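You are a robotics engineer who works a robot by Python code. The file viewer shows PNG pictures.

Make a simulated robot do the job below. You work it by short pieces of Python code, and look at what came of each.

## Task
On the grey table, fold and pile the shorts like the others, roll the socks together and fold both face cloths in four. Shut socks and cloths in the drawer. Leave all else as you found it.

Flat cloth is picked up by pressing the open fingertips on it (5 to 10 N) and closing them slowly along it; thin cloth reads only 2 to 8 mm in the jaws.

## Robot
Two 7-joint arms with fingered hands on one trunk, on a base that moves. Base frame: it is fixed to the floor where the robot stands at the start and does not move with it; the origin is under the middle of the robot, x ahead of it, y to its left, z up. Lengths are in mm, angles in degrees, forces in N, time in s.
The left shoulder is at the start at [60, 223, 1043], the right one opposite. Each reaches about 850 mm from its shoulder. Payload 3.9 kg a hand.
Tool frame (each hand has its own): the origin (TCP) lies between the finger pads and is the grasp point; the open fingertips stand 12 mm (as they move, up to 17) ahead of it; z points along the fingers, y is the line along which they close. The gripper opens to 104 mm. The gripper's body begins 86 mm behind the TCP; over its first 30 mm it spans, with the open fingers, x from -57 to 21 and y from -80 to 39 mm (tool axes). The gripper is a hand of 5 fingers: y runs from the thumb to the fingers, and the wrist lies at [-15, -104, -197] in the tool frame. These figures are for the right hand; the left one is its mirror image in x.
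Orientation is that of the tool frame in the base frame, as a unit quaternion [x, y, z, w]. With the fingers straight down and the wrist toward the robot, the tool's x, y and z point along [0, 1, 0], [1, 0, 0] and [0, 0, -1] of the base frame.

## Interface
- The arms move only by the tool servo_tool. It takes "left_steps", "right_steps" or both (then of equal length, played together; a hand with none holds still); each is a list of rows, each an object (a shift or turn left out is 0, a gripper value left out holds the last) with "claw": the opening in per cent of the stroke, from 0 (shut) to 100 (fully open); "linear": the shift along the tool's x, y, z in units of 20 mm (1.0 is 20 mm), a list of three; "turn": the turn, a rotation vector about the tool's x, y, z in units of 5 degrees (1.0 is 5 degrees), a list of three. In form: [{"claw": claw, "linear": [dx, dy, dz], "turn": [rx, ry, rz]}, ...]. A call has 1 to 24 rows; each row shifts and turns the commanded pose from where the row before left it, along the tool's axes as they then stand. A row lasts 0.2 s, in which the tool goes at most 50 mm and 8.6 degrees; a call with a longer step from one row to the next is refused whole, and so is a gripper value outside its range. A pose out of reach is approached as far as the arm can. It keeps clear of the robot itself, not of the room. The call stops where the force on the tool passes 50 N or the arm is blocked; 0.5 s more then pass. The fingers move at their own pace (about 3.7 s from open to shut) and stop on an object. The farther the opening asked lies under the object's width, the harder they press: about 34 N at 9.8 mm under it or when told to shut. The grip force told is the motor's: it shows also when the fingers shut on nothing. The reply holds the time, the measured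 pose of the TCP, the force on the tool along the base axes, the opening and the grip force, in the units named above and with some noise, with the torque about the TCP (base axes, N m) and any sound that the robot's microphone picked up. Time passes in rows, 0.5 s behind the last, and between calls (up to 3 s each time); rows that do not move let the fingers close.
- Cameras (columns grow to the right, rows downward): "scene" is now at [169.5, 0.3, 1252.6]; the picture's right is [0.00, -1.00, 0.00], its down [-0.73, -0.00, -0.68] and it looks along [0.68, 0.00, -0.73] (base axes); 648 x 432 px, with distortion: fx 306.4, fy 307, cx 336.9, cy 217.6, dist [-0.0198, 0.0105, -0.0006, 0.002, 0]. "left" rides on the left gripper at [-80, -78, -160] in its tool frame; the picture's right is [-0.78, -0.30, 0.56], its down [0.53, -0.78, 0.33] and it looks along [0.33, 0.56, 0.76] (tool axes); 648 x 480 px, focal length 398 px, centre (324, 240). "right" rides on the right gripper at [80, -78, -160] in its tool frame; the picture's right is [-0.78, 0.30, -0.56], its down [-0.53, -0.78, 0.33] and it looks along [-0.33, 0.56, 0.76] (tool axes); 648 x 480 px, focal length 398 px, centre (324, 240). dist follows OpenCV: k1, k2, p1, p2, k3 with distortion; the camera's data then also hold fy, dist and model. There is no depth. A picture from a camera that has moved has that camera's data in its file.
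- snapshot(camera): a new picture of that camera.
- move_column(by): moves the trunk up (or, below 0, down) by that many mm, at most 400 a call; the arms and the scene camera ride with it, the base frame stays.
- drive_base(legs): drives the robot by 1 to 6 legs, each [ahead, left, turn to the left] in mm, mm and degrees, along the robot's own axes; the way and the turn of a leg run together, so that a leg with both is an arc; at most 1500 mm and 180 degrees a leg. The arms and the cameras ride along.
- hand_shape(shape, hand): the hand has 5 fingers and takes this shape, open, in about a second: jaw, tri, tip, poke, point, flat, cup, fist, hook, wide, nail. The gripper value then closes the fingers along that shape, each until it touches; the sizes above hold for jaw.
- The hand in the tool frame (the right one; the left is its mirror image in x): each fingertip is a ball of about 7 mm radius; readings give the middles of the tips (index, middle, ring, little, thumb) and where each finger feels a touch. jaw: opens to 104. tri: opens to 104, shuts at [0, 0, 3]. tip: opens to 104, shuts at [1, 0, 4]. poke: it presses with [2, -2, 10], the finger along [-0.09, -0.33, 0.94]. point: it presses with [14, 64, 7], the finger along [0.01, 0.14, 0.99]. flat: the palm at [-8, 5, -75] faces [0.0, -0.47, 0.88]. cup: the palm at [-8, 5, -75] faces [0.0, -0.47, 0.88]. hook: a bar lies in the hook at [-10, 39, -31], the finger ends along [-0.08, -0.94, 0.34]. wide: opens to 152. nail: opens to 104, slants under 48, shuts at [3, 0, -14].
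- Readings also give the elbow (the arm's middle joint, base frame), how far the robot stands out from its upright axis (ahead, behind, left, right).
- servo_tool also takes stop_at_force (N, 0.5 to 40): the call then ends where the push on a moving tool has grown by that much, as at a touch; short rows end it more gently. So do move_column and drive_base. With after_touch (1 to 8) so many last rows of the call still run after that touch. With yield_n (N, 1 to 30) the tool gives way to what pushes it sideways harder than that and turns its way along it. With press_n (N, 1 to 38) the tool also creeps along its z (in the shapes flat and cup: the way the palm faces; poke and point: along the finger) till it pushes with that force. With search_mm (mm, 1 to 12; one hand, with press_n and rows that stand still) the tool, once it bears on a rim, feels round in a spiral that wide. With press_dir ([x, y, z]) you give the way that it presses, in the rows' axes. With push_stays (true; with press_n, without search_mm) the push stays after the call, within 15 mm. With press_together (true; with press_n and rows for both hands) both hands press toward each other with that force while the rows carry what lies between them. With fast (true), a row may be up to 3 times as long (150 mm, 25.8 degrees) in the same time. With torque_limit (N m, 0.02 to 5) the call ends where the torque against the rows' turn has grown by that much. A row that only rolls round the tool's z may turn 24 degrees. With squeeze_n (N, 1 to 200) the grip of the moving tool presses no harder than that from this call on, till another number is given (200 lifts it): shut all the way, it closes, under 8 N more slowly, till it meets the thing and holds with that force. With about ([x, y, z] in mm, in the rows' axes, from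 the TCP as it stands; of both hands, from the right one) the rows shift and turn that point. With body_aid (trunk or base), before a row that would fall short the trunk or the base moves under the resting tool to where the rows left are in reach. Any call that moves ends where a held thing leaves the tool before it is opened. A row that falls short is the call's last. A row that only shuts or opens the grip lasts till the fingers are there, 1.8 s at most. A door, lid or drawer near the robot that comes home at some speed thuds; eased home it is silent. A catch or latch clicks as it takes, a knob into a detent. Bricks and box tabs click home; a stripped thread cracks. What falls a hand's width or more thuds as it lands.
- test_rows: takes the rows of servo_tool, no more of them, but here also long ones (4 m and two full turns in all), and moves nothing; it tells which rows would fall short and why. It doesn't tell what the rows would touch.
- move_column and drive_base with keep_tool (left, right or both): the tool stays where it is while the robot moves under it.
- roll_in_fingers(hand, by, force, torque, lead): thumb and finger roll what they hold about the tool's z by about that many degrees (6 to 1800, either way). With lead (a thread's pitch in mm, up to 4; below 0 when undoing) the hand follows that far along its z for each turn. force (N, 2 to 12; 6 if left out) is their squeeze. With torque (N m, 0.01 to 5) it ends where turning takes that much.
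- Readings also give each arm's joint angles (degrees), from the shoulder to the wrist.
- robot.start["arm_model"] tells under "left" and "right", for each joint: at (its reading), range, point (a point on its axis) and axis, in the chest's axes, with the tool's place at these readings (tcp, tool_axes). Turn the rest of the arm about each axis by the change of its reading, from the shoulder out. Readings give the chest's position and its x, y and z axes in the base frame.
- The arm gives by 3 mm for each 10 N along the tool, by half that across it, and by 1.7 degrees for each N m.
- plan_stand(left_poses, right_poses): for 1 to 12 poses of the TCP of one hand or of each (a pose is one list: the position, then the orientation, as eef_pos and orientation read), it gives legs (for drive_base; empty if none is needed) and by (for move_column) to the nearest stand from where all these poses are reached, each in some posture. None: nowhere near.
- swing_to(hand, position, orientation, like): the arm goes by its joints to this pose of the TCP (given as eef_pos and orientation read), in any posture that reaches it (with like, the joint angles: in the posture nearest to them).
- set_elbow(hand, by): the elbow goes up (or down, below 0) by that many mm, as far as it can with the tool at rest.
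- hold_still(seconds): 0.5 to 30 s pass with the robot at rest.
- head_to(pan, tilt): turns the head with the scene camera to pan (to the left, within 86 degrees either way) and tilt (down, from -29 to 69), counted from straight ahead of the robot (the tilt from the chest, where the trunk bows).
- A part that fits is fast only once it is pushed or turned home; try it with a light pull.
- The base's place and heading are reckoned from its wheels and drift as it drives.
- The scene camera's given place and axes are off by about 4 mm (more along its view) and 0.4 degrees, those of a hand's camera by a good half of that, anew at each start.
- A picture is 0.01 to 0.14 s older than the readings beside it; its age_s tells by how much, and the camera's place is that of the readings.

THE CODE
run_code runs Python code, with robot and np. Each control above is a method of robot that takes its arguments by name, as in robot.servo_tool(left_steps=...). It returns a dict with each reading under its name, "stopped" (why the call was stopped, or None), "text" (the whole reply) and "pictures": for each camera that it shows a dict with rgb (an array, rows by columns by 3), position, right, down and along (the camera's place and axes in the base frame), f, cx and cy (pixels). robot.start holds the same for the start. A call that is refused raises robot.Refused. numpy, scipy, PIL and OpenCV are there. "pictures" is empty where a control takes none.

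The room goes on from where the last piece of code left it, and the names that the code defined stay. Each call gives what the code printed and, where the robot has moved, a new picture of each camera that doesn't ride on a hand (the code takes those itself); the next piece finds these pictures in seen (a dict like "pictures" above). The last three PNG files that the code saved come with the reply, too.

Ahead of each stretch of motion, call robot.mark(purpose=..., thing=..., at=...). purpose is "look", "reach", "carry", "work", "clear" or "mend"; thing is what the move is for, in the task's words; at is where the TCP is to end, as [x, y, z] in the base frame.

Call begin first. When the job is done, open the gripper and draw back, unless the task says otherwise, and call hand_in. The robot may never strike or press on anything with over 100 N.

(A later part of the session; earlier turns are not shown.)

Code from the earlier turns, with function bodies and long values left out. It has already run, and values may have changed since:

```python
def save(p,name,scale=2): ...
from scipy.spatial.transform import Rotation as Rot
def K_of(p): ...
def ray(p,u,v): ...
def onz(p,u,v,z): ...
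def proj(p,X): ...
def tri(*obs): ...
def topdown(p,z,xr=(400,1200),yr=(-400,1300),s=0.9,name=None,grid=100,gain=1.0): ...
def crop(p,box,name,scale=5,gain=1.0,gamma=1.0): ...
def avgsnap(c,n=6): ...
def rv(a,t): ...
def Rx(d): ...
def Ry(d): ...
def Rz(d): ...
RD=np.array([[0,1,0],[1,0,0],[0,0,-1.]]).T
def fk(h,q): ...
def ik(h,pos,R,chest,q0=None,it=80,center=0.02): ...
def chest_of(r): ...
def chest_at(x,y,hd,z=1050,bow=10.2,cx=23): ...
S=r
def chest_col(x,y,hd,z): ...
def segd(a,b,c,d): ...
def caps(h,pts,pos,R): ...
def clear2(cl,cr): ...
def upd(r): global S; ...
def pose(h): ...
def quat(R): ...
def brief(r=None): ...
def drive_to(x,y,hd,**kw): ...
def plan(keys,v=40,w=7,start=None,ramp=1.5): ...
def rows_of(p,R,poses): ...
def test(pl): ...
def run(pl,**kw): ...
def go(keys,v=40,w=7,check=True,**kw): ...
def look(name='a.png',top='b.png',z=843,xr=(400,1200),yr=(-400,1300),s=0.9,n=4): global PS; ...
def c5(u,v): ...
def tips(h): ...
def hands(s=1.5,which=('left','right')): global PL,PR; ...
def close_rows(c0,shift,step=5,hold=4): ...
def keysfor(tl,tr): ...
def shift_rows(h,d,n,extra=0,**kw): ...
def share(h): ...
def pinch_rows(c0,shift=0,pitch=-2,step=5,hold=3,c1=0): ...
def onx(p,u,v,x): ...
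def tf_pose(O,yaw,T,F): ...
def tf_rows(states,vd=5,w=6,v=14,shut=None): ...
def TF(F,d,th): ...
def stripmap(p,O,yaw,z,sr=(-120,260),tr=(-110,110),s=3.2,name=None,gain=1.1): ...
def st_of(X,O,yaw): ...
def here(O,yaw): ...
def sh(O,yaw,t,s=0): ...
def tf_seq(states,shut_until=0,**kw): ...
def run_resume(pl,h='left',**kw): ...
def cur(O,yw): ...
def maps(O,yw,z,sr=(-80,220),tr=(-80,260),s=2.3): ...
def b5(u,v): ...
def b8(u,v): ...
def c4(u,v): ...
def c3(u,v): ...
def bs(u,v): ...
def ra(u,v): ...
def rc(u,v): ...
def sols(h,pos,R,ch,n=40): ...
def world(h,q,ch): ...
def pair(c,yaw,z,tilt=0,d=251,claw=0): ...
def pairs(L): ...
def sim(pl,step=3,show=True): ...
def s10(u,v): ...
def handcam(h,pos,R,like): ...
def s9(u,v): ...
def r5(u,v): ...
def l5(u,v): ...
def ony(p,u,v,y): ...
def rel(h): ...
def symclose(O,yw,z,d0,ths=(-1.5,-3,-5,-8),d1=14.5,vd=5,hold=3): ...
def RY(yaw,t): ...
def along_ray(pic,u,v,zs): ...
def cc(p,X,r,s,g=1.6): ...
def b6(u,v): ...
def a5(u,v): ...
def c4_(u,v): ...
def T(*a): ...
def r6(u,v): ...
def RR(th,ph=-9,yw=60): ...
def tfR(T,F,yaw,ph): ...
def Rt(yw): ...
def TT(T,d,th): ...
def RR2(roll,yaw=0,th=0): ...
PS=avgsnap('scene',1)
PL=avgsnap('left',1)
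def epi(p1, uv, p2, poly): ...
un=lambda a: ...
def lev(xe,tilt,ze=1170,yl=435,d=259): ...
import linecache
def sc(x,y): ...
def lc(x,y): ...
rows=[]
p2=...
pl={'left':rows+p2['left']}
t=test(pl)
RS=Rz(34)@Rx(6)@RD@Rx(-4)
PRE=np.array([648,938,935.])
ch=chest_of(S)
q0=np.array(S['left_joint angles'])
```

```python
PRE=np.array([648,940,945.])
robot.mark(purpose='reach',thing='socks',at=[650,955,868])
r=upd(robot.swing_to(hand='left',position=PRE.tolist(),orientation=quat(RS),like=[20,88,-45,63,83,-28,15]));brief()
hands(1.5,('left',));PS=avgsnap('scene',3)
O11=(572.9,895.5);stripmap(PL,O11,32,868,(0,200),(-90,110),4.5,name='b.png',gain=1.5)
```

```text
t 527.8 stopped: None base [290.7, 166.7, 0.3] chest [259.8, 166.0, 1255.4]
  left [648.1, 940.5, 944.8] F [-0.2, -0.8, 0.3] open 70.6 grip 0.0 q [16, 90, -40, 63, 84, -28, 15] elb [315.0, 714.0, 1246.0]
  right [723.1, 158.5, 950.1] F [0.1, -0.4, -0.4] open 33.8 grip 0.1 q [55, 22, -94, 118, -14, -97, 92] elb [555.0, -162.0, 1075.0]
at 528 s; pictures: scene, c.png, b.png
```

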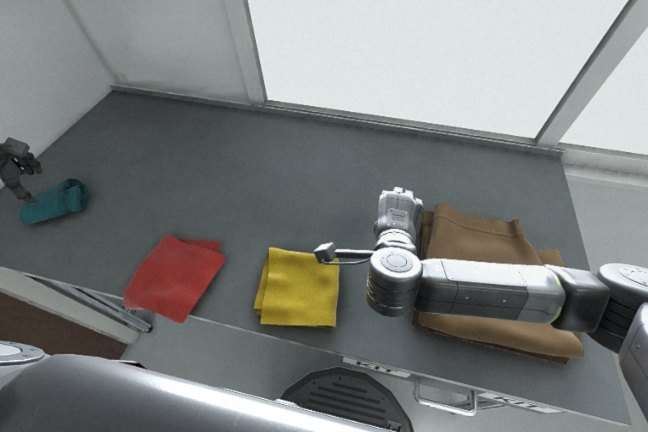

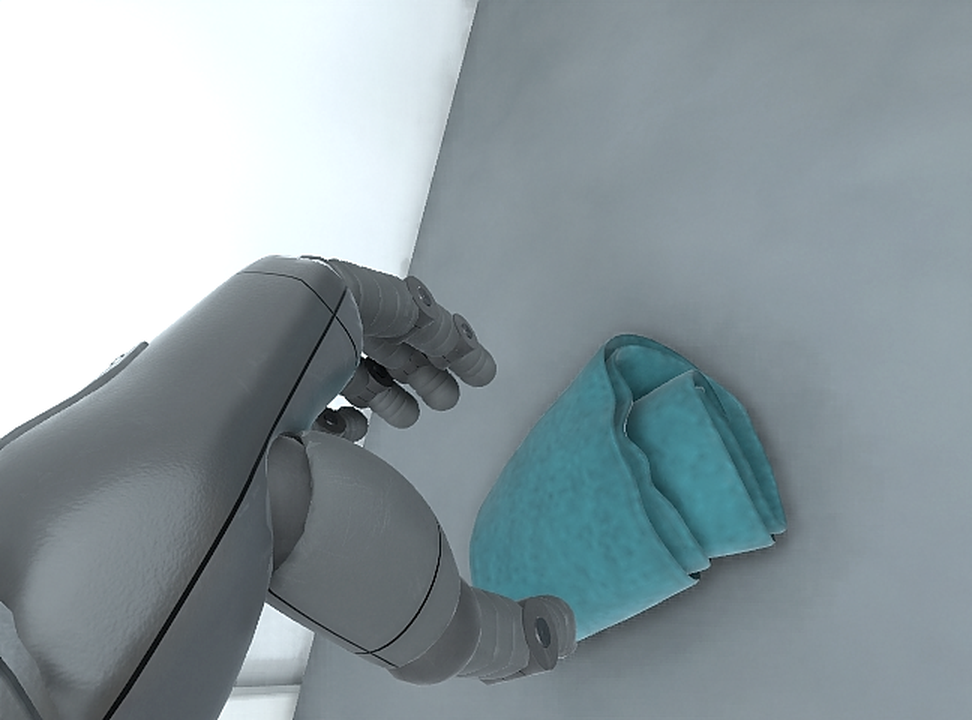

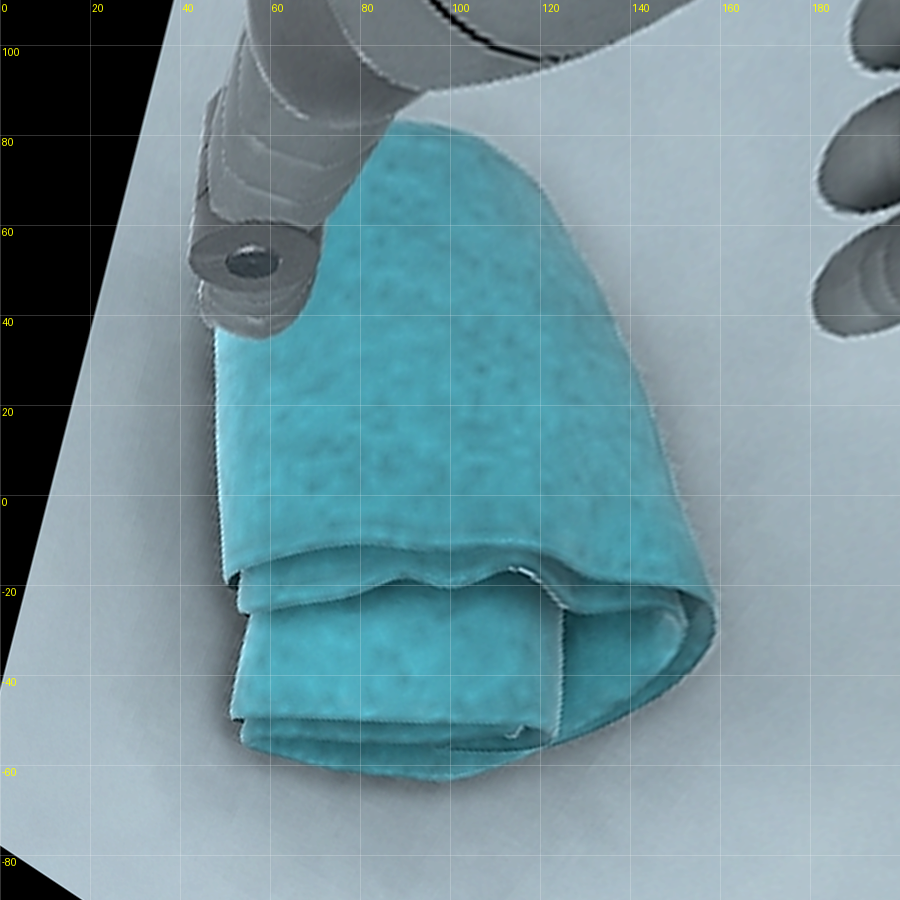

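```python
RS=Rz(37)@Rx(4)@RD@Rx(-1);gx,gy=sh(O11,32,17,95);GS=np.array([gx,gy,866.5]);print(GS)
pl=plan({'left':[(GS+[-1,-2,55],RS,100),(GS+[0,0,28],RS,100),(GS,RS,100)]},[8,9,12],5,ramp=1.2);t=test(pl);print(t,len(pl['left']))
robot.mark(purpose='reach',thing='socks',at=GS.round().tolist())
if not isinstance(t,dict):
    r=run(pl);brief();print(tips('left').round())
    pa=avgsnap('left',2);crop(pa,(180,120,580,480),'a.png',2.4,1.3,0.8)
    if abs(S['left_force'][2])<5:
        r=upd(robot.servo_tool(left_steps=[{'claw':c} for c in (94,88,82,76,70,64,58,52,46,42)],squeeze_n=10));brief();print(tips('left').round())
        hands(1.5,('left',));PS=avgsnap('scene',3);crop(PS,(0,140,110,240),'b.png',8,1.7,0.8)
```

```text
[644.45594164 960.25914774 866.5       ]
every row is in reach 11
t 531.1 stopped: None base [290.7, 166.7, 0.3] chest [260.0, 166.1, 1255.2]
  left [644.1, 959.7, 866.8] F [-0.3, -0.8, 0.0] open 98.6 grip 0.0 q [24, 75, -41, 43, 88, -31, -1] elb [350.0, 699.0, 1173.0]
  right [723.2, 158.7, 950.1] F [0.3, -0.2, -0.1] open 33.8 grip 0.0 q [55, 22, -94, 118, -14, -97, 92] elb [555.0, -161.0, 1075.0]
   left joints allow a turn about the tool's z of : [0.0, 0.0]
[[ 694.  990.  865.]
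 [ 686. 1004.  864.]
 [ 676. 1019.  869.]
 [ 662. 1026.  889.]
 [ 597.  924.  864.]]
t 534.6 stopped: None base [290.7, 166.7, 0.3] chest [259.9, 165.6, 1255.2]
  left [644.4, 959.7, 868.1] F [0.6, -0.1, 2.7] open 41.0 grip 0.0 q [24, 75, -41, 43, 88, -31, -1] elb [350.0, 699.0, 1173.0]
  right [723.1, 158.5, 950.1] F [0.1, 0.1, 0.0] open 33.8 grip 0.1 q [55, 22, -94, 118, -14, -97, 92] elb [555.0, -161.0, 1075.0]
   left_mean force : [-0.52, -0.79, 1.86]
   left_touch : [None, None, None, None, [-3.2, -32.4, 11.9]]
   right_mean force : [0.19, -0.21, -0.15]
   left joints allow a turn about the tool's z of : [0.0, 0.0]
[[ 670.  972.  864.]
 [ 660.  985.  865.]
 [ 652.  999.  870.]
 [ 644. 1012.  883.]
 [ 622.  943.  864.]]
at 535 s; pictures: scene, a.png, c.png, b.png
```

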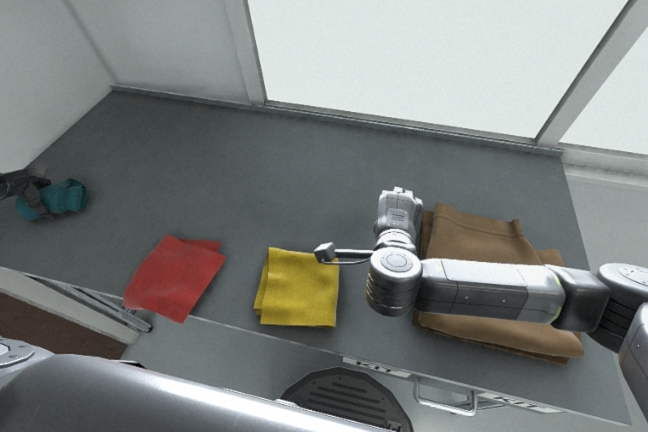

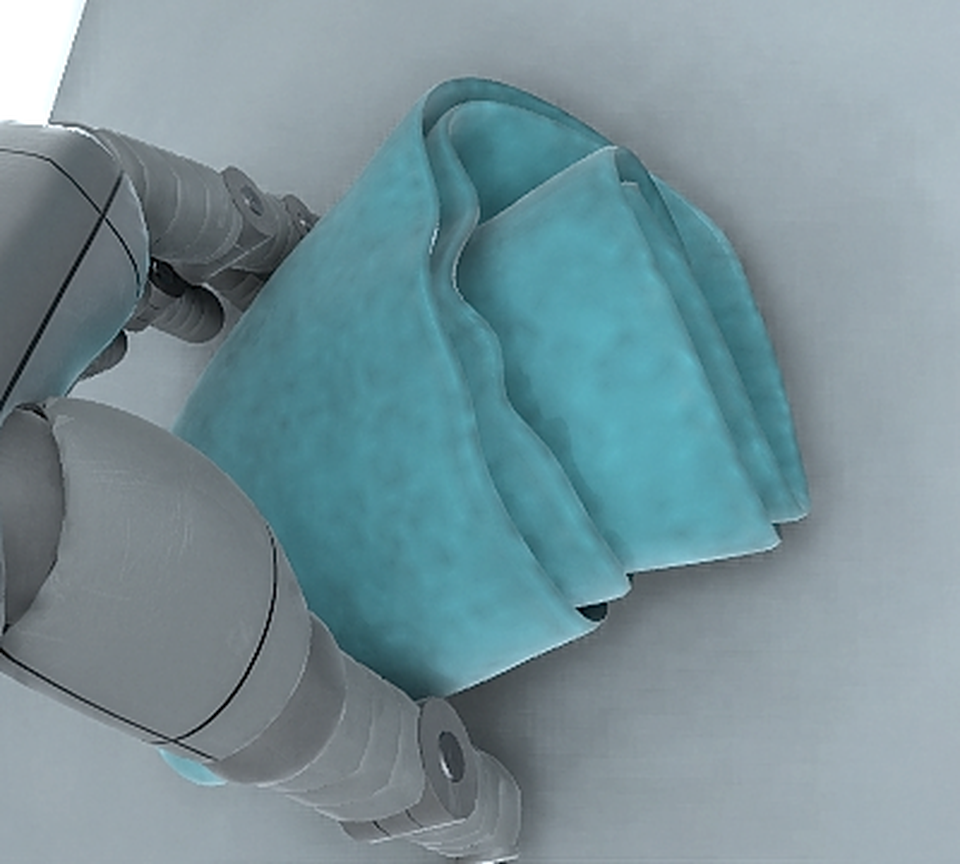

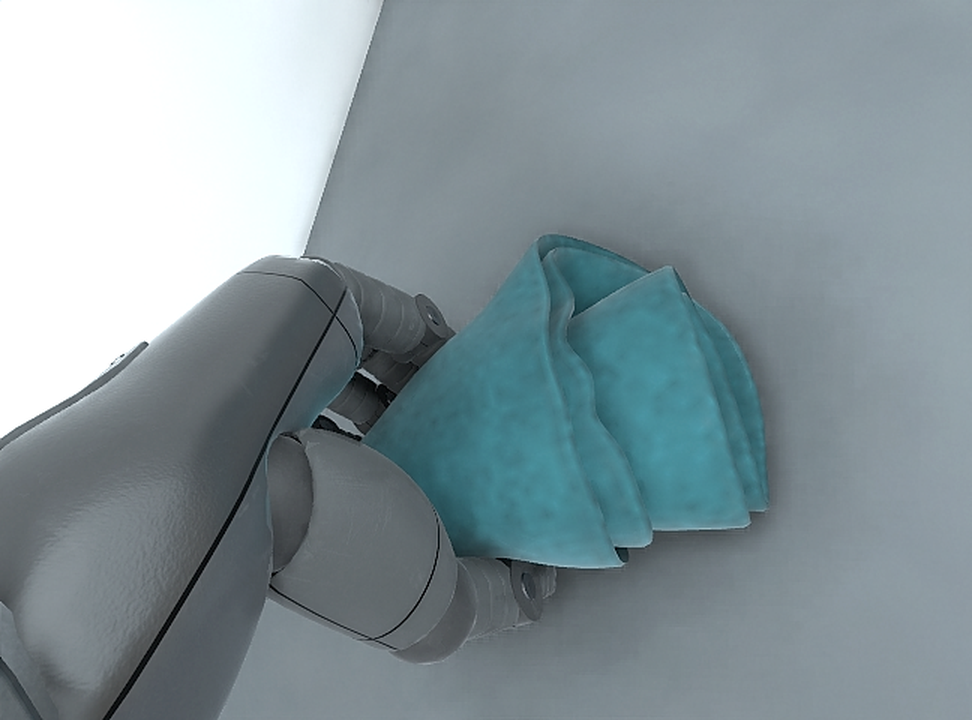

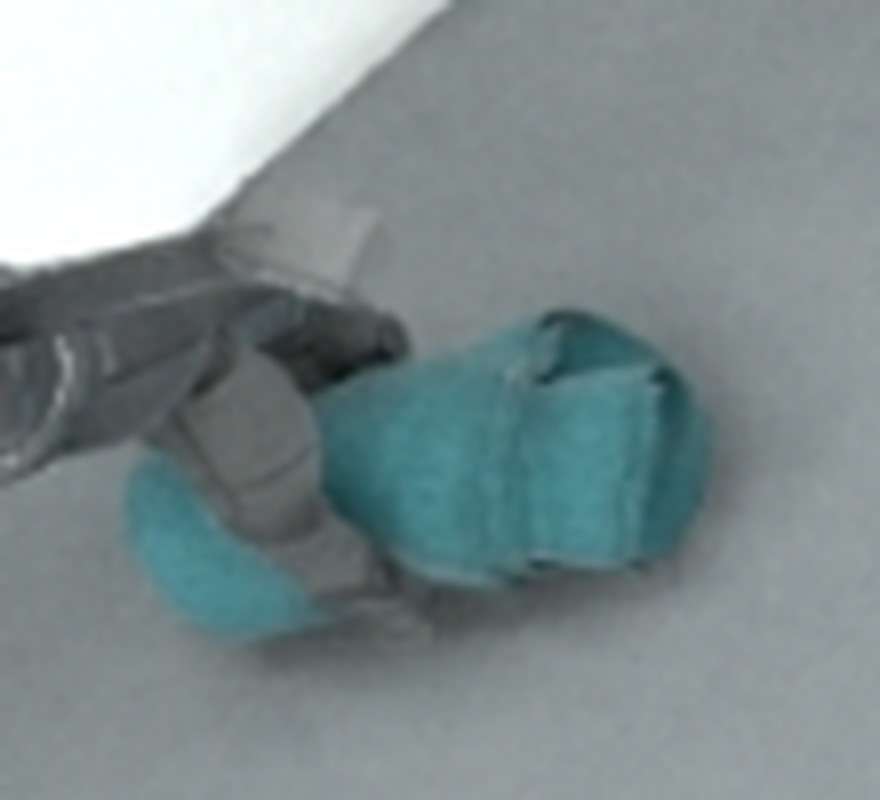

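```python
p,R=pose('left')
rows=[(p+[0,0,dz],R,c) for dz,c in [(0,36),(0.5,31),(1,26),(2,24),(7,24),(16,24),(28,24),(42,24)]]
p2=plan({'left':[((625,890,960),RY(28,-8),24)]},22,5,start={'left':rows[-1][:2]},ramp=1.2)
robot.mark(purpose='carry',thing='socks',at=[625,890,960])
r=run({'left':rows+p2['left']},squeeze_n=10);brief()
hands(1.5,('left',));PS=avgsnap('scene',3);crop(PS,(0,100,130,240),'b.png',7,1.7,0.8)
```

```text
t 538.7 stopped: stopped in row 14 (left hand): the held thing left the tool; the commanded pose is now the measured one base [290.7, 166.7, 0.3] chest [259.6, 166.0, 1255.2]
  left [623.9, 889.8, 959.1] F [-0.1, -0.6, 0.2] open 21.2 grip 0.1 q [15, 104, -57, 80, 115, -8, 1] elb [292.0, 708.0, 1318.0]
  right [722.8, 158.8, 950.3] F [0.1, -0.3, -0.2] open 33.8 grip 0.0 q [55, 22, -94, 118, -14, -97, 92] elb [555.0, -161.0, 1075.0]
   left joints allow a turn about the tool's z of : [0.0, 0.0]
at 541 s; pictures: scene, c.png, b.png
```

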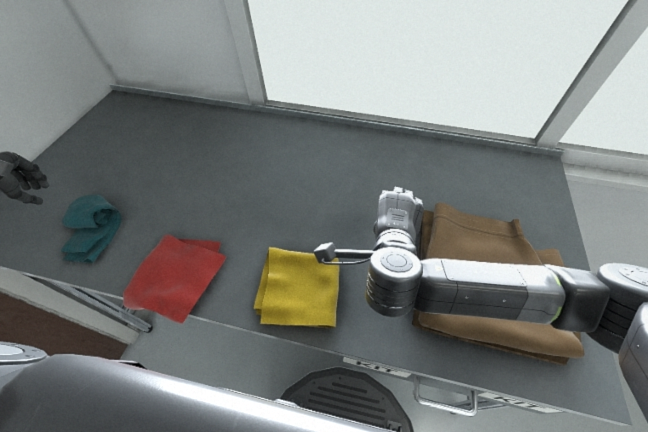

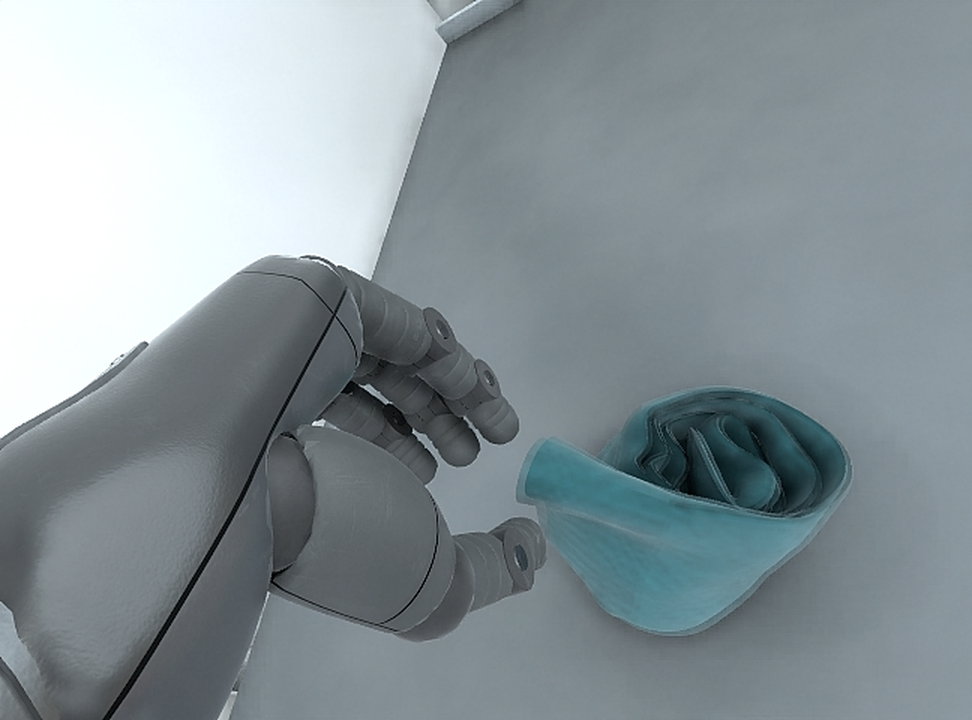

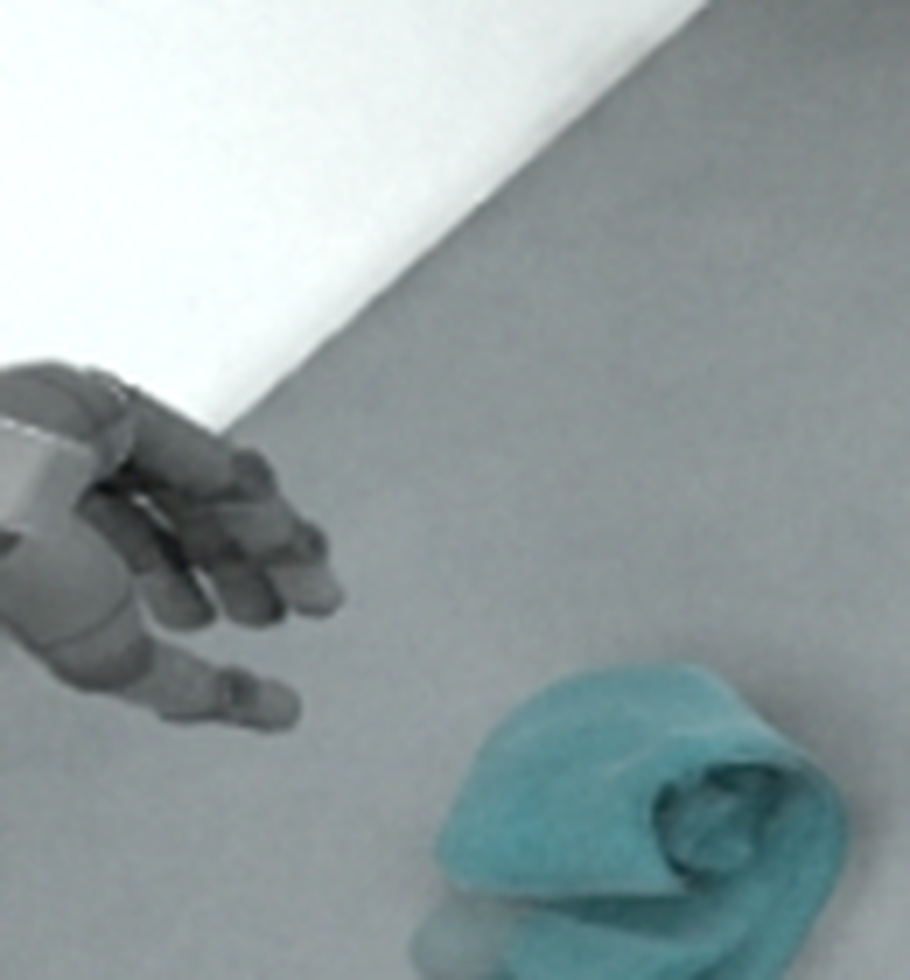

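```python
r=upd(robot.hold_still(seconds=1));PL=avgsnap('left',4);PS=avgsnap('scene',6)
crop(PL,(0,0,648,480),'c.png',2,1.2,0.85);crop(PS,(40,175,150,285),'a.png',9,1.7,0.8)
topdown(PS,865,(460,740),(660,960),3.2,name='b.png',gain=1.7,grid=50)
```

```text
at 542 s; pictures: scene, c.png, a.png, b.png
```

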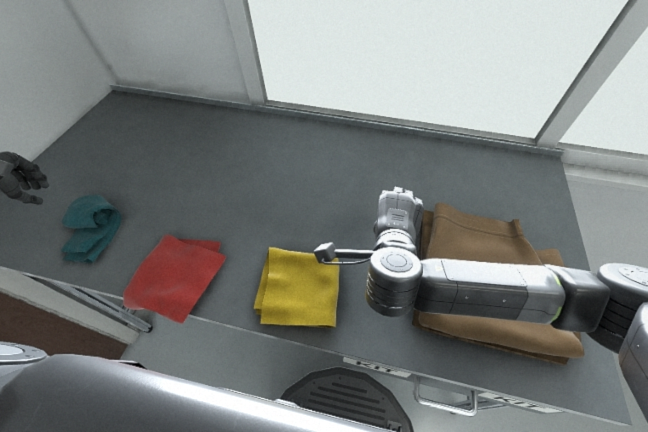

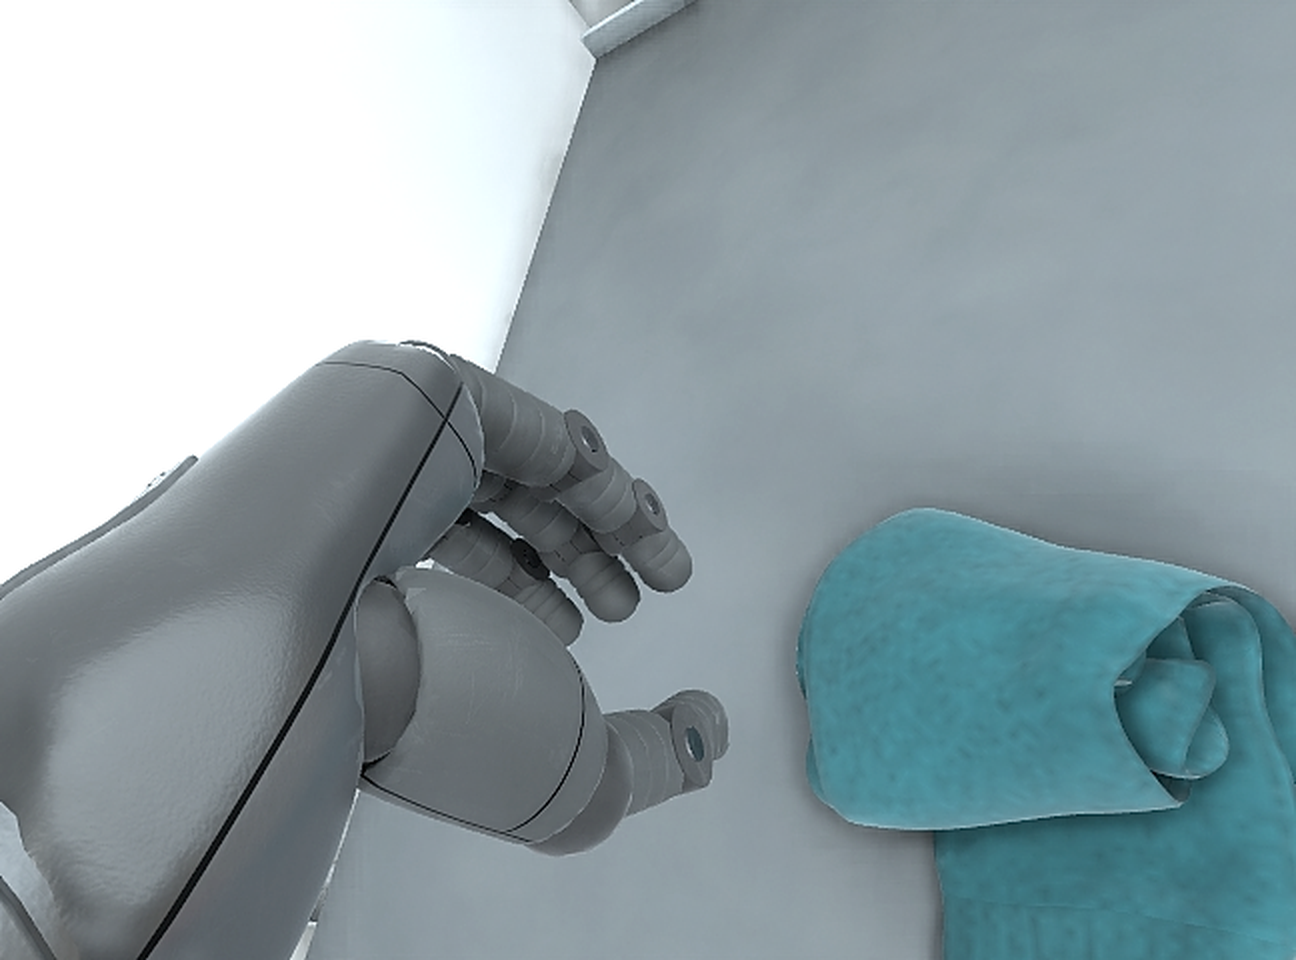

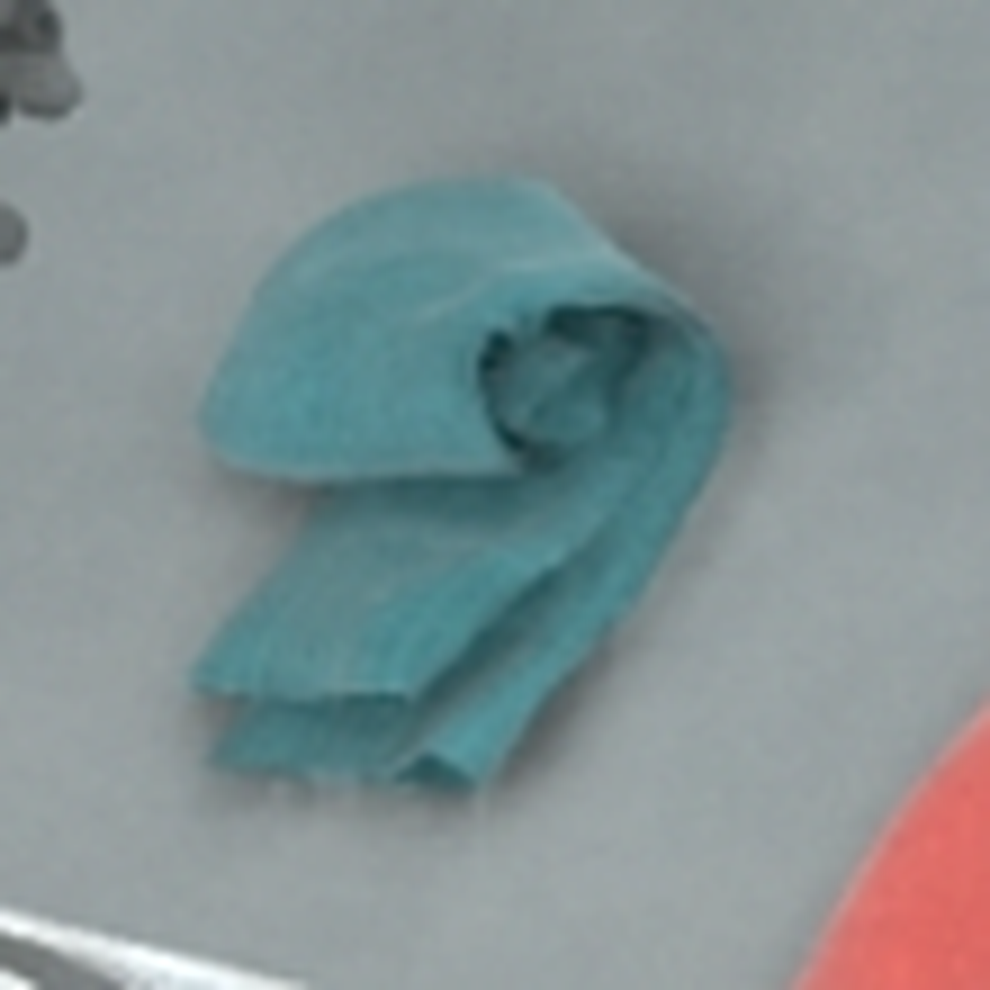

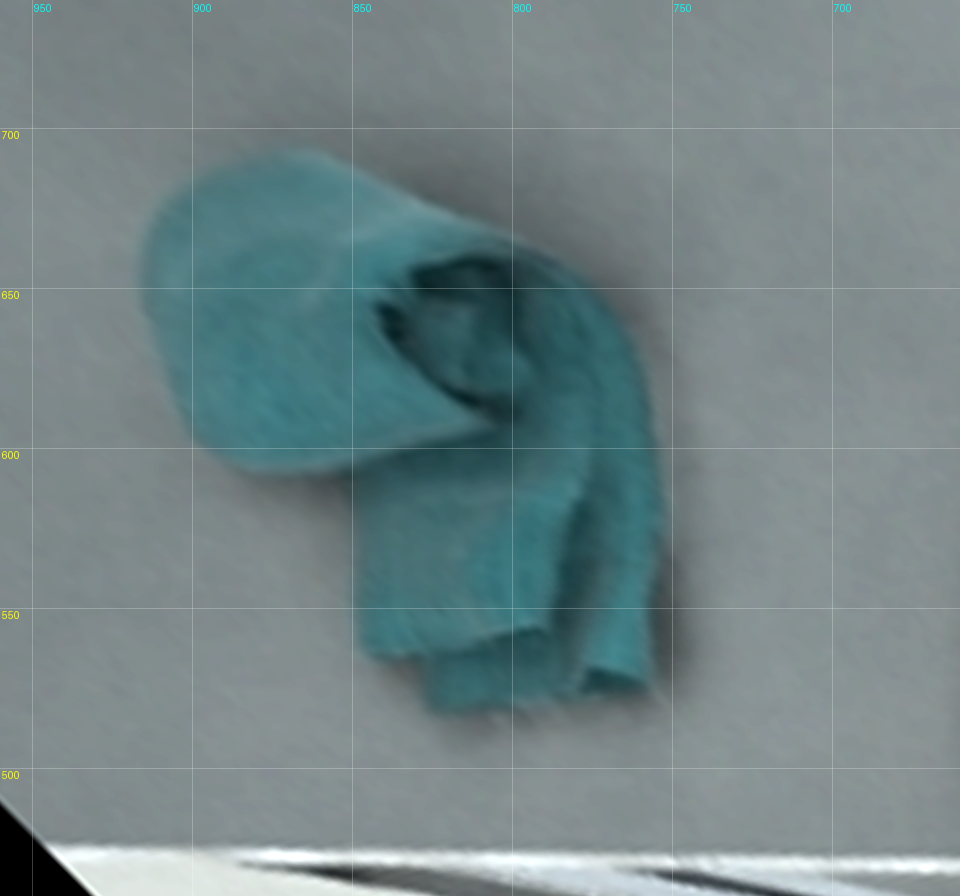

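```python
L=[n for n in range(1,118) if 'code%d'%n in linecache.cache and 'sock' in ''.join(linecache.cache['code%d'%n][2])];print(L)
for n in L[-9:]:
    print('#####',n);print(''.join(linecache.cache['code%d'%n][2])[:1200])
```

```text
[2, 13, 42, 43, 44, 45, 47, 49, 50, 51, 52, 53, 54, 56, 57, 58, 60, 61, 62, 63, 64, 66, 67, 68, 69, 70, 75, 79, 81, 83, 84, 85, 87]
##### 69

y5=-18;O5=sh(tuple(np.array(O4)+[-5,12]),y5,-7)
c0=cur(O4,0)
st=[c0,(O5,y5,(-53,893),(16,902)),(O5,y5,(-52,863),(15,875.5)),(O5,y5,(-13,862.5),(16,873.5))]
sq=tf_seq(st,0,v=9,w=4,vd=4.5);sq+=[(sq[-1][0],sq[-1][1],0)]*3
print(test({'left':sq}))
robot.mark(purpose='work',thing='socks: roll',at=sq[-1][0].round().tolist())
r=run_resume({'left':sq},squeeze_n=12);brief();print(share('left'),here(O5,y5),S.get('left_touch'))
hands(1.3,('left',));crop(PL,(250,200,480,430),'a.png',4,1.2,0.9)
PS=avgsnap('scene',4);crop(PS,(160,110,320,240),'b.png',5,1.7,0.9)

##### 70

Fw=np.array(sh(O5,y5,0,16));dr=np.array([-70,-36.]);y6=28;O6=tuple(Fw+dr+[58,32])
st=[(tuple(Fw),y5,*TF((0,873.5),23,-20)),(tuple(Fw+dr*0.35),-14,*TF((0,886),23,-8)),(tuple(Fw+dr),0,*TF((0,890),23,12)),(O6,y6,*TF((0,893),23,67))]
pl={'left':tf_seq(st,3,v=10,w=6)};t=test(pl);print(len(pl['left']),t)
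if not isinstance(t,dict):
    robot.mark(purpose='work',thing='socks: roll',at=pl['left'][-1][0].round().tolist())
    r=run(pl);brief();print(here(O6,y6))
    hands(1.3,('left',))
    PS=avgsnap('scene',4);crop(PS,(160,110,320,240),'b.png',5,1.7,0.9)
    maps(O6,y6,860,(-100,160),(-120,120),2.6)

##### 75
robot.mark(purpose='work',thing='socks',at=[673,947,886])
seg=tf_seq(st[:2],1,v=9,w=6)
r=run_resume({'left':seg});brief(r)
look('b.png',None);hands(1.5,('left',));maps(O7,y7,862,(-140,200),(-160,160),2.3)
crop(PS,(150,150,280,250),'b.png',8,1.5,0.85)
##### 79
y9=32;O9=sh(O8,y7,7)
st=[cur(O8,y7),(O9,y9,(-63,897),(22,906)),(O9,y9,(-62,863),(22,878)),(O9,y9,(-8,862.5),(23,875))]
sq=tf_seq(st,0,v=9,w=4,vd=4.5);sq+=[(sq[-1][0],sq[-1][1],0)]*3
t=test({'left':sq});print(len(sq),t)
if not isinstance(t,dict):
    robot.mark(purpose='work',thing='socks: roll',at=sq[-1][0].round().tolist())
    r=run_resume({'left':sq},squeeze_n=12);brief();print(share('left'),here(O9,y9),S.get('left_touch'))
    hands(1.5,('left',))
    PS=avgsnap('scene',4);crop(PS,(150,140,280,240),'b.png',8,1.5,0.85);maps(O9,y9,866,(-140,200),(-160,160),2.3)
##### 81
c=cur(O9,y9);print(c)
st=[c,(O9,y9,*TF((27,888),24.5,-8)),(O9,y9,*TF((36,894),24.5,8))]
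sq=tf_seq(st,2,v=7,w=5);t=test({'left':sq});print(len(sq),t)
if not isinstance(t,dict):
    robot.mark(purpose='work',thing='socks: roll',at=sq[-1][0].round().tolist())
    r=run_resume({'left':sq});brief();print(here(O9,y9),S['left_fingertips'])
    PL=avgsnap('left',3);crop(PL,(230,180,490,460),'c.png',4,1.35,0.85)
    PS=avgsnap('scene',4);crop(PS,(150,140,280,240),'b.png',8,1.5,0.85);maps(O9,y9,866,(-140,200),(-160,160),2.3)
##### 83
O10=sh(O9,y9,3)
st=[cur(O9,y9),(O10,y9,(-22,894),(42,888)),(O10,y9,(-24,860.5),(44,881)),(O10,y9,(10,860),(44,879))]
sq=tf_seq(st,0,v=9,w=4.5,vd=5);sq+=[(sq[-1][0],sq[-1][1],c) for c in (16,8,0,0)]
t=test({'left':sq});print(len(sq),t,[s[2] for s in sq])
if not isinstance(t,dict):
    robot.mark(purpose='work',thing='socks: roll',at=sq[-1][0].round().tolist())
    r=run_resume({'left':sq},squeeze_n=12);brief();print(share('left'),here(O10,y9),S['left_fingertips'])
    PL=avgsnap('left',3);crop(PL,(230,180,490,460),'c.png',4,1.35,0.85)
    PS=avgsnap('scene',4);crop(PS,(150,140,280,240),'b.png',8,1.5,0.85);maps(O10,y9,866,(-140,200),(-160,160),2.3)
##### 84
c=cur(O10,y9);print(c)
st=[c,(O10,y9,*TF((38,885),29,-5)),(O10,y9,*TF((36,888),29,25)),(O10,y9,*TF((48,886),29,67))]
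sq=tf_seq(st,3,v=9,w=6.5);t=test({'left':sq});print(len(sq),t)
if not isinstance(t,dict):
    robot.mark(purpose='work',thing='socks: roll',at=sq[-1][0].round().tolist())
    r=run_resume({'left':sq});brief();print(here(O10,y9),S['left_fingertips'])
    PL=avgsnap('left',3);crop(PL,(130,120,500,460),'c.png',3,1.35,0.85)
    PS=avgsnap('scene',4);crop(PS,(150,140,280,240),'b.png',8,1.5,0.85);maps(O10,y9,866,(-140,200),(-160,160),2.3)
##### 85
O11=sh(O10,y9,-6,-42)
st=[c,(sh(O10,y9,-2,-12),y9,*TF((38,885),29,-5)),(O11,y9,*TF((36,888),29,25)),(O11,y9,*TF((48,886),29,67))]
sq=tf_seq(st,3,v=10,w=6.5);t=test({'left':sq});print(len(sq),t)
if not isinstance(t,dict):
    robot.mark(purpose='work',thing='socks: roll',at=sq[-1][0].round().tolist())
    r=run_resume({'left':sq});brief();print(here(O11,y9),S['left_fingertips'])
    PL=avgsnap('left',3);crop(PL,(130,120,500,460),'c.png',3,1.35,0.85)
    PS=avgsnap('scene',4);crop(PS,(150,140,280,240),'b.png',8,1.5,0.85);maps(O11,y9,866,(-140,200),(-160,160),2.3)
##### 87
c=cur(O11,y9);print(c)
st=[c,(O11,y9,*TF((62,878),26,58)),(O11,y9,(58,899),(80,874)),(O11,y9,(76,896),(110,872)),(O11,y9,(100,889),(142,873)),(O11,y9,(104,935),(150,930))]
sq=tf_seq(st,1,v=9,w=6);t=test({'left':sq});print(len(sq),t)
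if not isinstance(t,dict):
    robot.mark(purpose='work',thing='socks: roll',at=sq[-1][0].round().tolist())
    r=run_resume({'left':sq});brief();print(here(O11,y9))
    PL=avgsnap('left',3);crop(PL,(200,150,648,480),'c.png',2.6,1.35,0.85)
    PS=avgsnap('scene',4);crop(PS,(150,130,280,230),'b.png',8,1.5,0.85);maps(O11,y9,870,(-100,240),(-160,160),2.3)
at 542 s; pictures: none, as the robot has not moved
```

```python
def sc(x,y): return (PS,40+x/9-.45,175+y/9-.45)
def lc(x,y): return (PL,x/2-.25,y/2-.25)
print('near corner',tri(sc(522,470),lc(1182,806)),'top of mouth',tri(sc(480,380),lc(1113,688)))
print('left near',tri(sc(215,455),lc(835,818)),'left far',tri(sc(520,178),lc(925,508)))
stripmap(PL,(635,845),0,875,(-110,90),(-110,90),4.5,name='b.png',gain=1.4)
ch=chest_of(S)
def rollR(yaw,ph,th): return Rz(yaw)@Rx(ph)@RD@Rx(th)
for P_,R_ in [((655,840,872),rollR(5,0,42)),((655,840,872),rollR(5,12,42)),((655,840,872),rollR(5,15,36)),((545,805,890),rollR(0,8,-42))]:
    q,e,pts=ik('left',P_,R_,ch,np.array([24,75,-41,43,88,-31,-1.]),center=0.003);print(q.round(),round(e),pts[3].round(),pts[5].round())
```

```text
near corner (array([605.1, 796.7, 873.6]), [0.9, 0.9]) top of mouth (array([623.7, 807.4, 890.3]), [5.1, 5.1])
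left near (array([593.8, 886. , 866.3]), [0.3, 0.3]) left far (array([688.6, 859. , 874.6]), [1.2, 1.2])
[ 64.  50. -52.   9.  67. -79. -39.] 14 [ 502.  630. 1169.] [ 698.  848. 1092.]
[ 56.  56. -54.  31.  61. -78. -21.] 0 [ 465.  652. 1155.] [ 712.  815. 1087.]
[ 48.  64. -52.  47.  63. -73. -13.] 0 [ 422.  676. 1157.] [ 690.  800. 1089.]
[ 13.  93. -95.  79.  86.  71.   6.] 0 [ 293.  717. 1254.] [335. 809. 968.]
at 542 s; pictures: b.png
```

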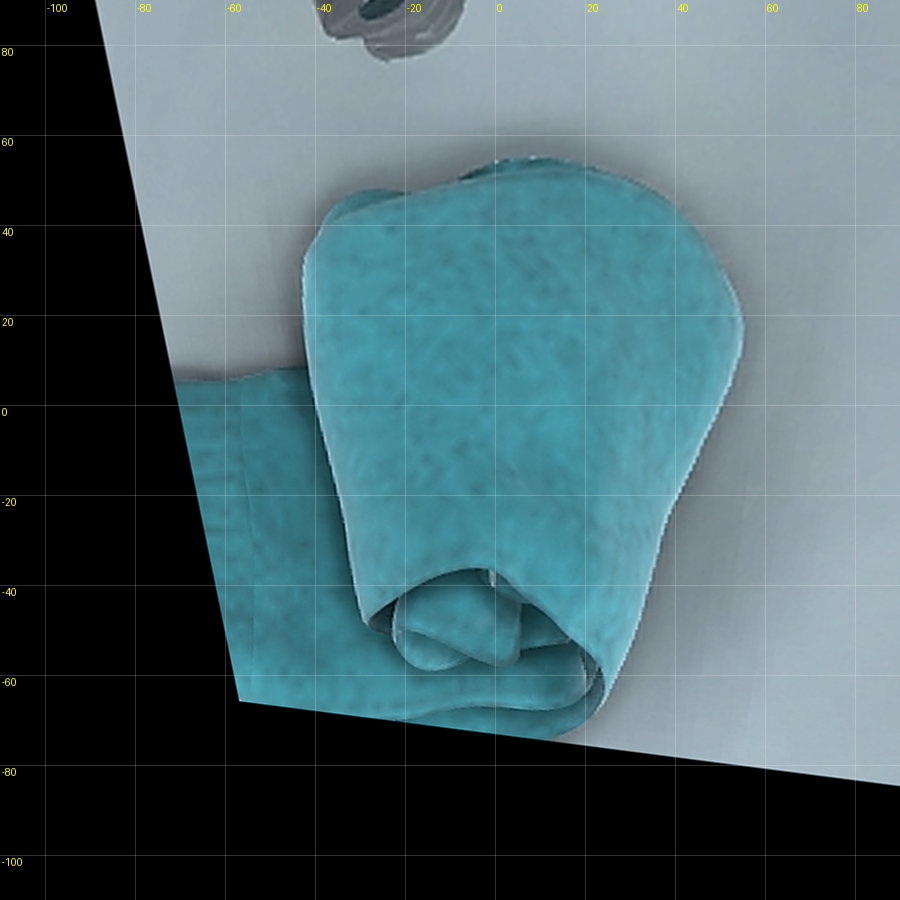

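```python
def FP(F,d,th,ph,yaw,claw=None):
    R=rollR(yaw,ph,th);return (np.array(F,float)-R[:,1]*d/2-R[:,2]*3.5,R,float(np.clip((d-14.5)/1.04,0,100)) if claw is None else claw)
def Tof(F,d,th,ph,yaw): return (np.array(F,float)-rollR(yaw,ph,th)[:,1]*d).round()
def fseq(states,v=9,w=5,vd=5,claw=None):
    out=[]
    for a,b in zip(states[:-1],states[1:]):
        A=np.r_[a[0],a[1:5]].astype(float);B=np.r_[b[0],b[1:5]].astype(float);pa=FP(*a[:5]);pb=FP(*b[:5])
        n=int(np.ceil(max(1,abs(pa[2]-pb[2])/vd,np.degrees(Rot.from_matrix(pa[1].T@pb[1]).magnitude())/w,np.linalg.norm(pa[0]-pb[0])/v)))
        for k in range(1,n+1):
            c=A+(B-A)*k/n;out.append(FP(c[:3],*c[3:],claw=claw))
    return out
s0=((700,834,900),76,20,14,-8);s1=((696,834,864),74,24,14,-8);s2=((662,838,863),43,39,14,-8)
for s in (s0,s1,s2): print(Tof(*s))
pa=plan({'left':[FP(*s0)]},22,6,ramp=1.2)
sq=pa['left']+fseq([s0,s1],v=10)
sq2=fseq([s1,s2],vd=4.5)
pl={'left':sq+sq2};print(test(pl),len(sq),len(sq2));sim(pl,3)
```

```text
[628. 838. 925.]
[628. 836. 893.]
[628. 836. 889.]
every row is in reach 13 7
0 l e0 q[14, 103, -55, 79, 112, -10, 1] elb[293, 712, 1312] wr[507, 841, 1141] gap 275
3 l e0 q[13, 95, -42, 75, 98, -29, -6] elb[305, 716, 1274] wr[554, 831, 1143] gap 275
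6 l e0 q[20, 83, -33, 71, 81, -51, -16] elb[328, 713, 1212] wr[605, 812, 1139] gap 275
9 l e0 q[27, 76, -33, 67, 73, -60, -22] elb[351, 704, 1182] wr[633, 800, 1126] gap 275
12 l e0 q[29, 72, -35, 63, 70, -61, -23] elb[364, 697, 1164] wr[643, 797, 1101] gap 275
15 l e0 q[35, 69, -38, 60, 65, -69, -23] elb[382, 690, 1157] wr[661, 794, 1101] gap 275
18 l e0 q[40, 66, -41, 55, 61, -75, -23] elb[401, 682, 1151] wr[679, 793, 1097] gap 275
19 l e0 q[42, 64, -42, 53, 59, -77, -24] elb[408, 679, 1149] wr[684, 792, 1095] gap 275
at 542 s; pictures: scene
```

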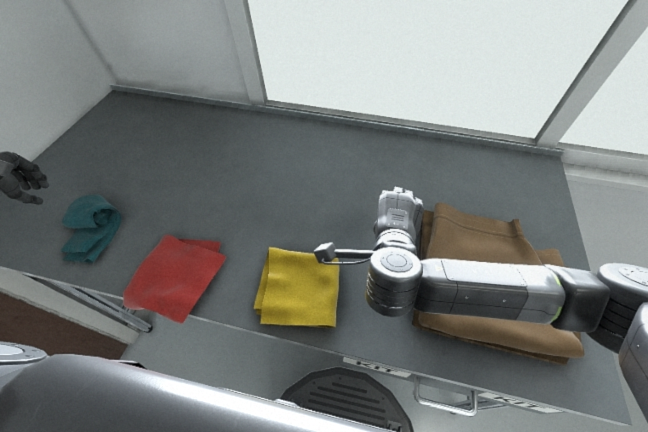

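```python
robot.mark(purpose='mend',thing='socks: roll shut again',at=sq2[-1][0].round().tolist())
r=run({'left':sq});brief();print(tips('left').round())
pa=avgsnap('left',2);crop(pa,(180,120,580,480),'a.png',2.4,1.3,0.8)
if abs(S['left_force'][2])<6:
    s3=((657,839,865),30,39,14,-8)
    sq3=sq2+fseq([s2,s3]);sq3+=[(sq3[-1][0],sq3[-1][1],0)]*2
    r=run_resume({'left':sq3},squeeze_n=14);brief();print(tips('left').round())
    PL=avgsnap('left',2);crop(PL,(180,120,580,480),'c.png',2.4,1.3,0.8);PS=avgsnap('scene',4);crop(PS,(40,160,150,285),'b.png',8,1.7,0.8)
```

```text
t 545.3 stopped: None base [290.7, 166.7, 0.3] chest [260.2, 165.2, 1255.2]
  left [664.8, 833.3, 883.2] F [1.2, -0.4, 1.5] open 60.1 grip 0.1 q [29, 73, -35, 64, 70, -61, -22] elb [363.0, 696.0, 1168.0]
  right [723.3, 158.3, 950.0] F [0.1, -0.3, -0.3] open 33.8 grip 0.0 q [55, 22, -94, 118, -14, -97, 92] elb [555.0, -161.0, 1075.0]
   left_touch : [[-10.0, 37.8, 11.5], None, None, None, None]
   left joints allow a turn about the tool's z of : [40.0, -130.0]
[[696. 828. 864.]
 [699. 844. 868.]
 [702. 858. 875.]
 [710. 868. 890.]
 [628. 835. 896.]]
t 548.5 stopped: None base [290.7, 166.7, 0.3] chest [260.4, 165.3, 1255.2]
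  left [646.4, 838.0, 876.3] F [0.6, 0.2, -0.1] open 19.1 grip 5.8 q [41, 64, -40, 53, 59, -77, -24] elb [408.0, 676.0, 1149.0]
  right [723.5, 158.6, 949.9] F [0.2, -0.2, 0.0] open 33.8 grip 0.0 q [55, 22, -94, 118, -14, -97, 92] elb [555.0, -161.0, 1075.0]
   left_mean force : [0.84, 0.1, 0.0]
   right_mean force : [0.23, -0.22, -0.11]
   left joints allow a turn about the tool's z of : [20.0, -110.0]
[[655. 833. 865.]
 [658. 851. 868.]
 [658. 864. 876.]
 [671. 877. 887.]
 [634. 837. 884.]]
at 550 s; pictures: scene, a.png, c.png, b.png
```

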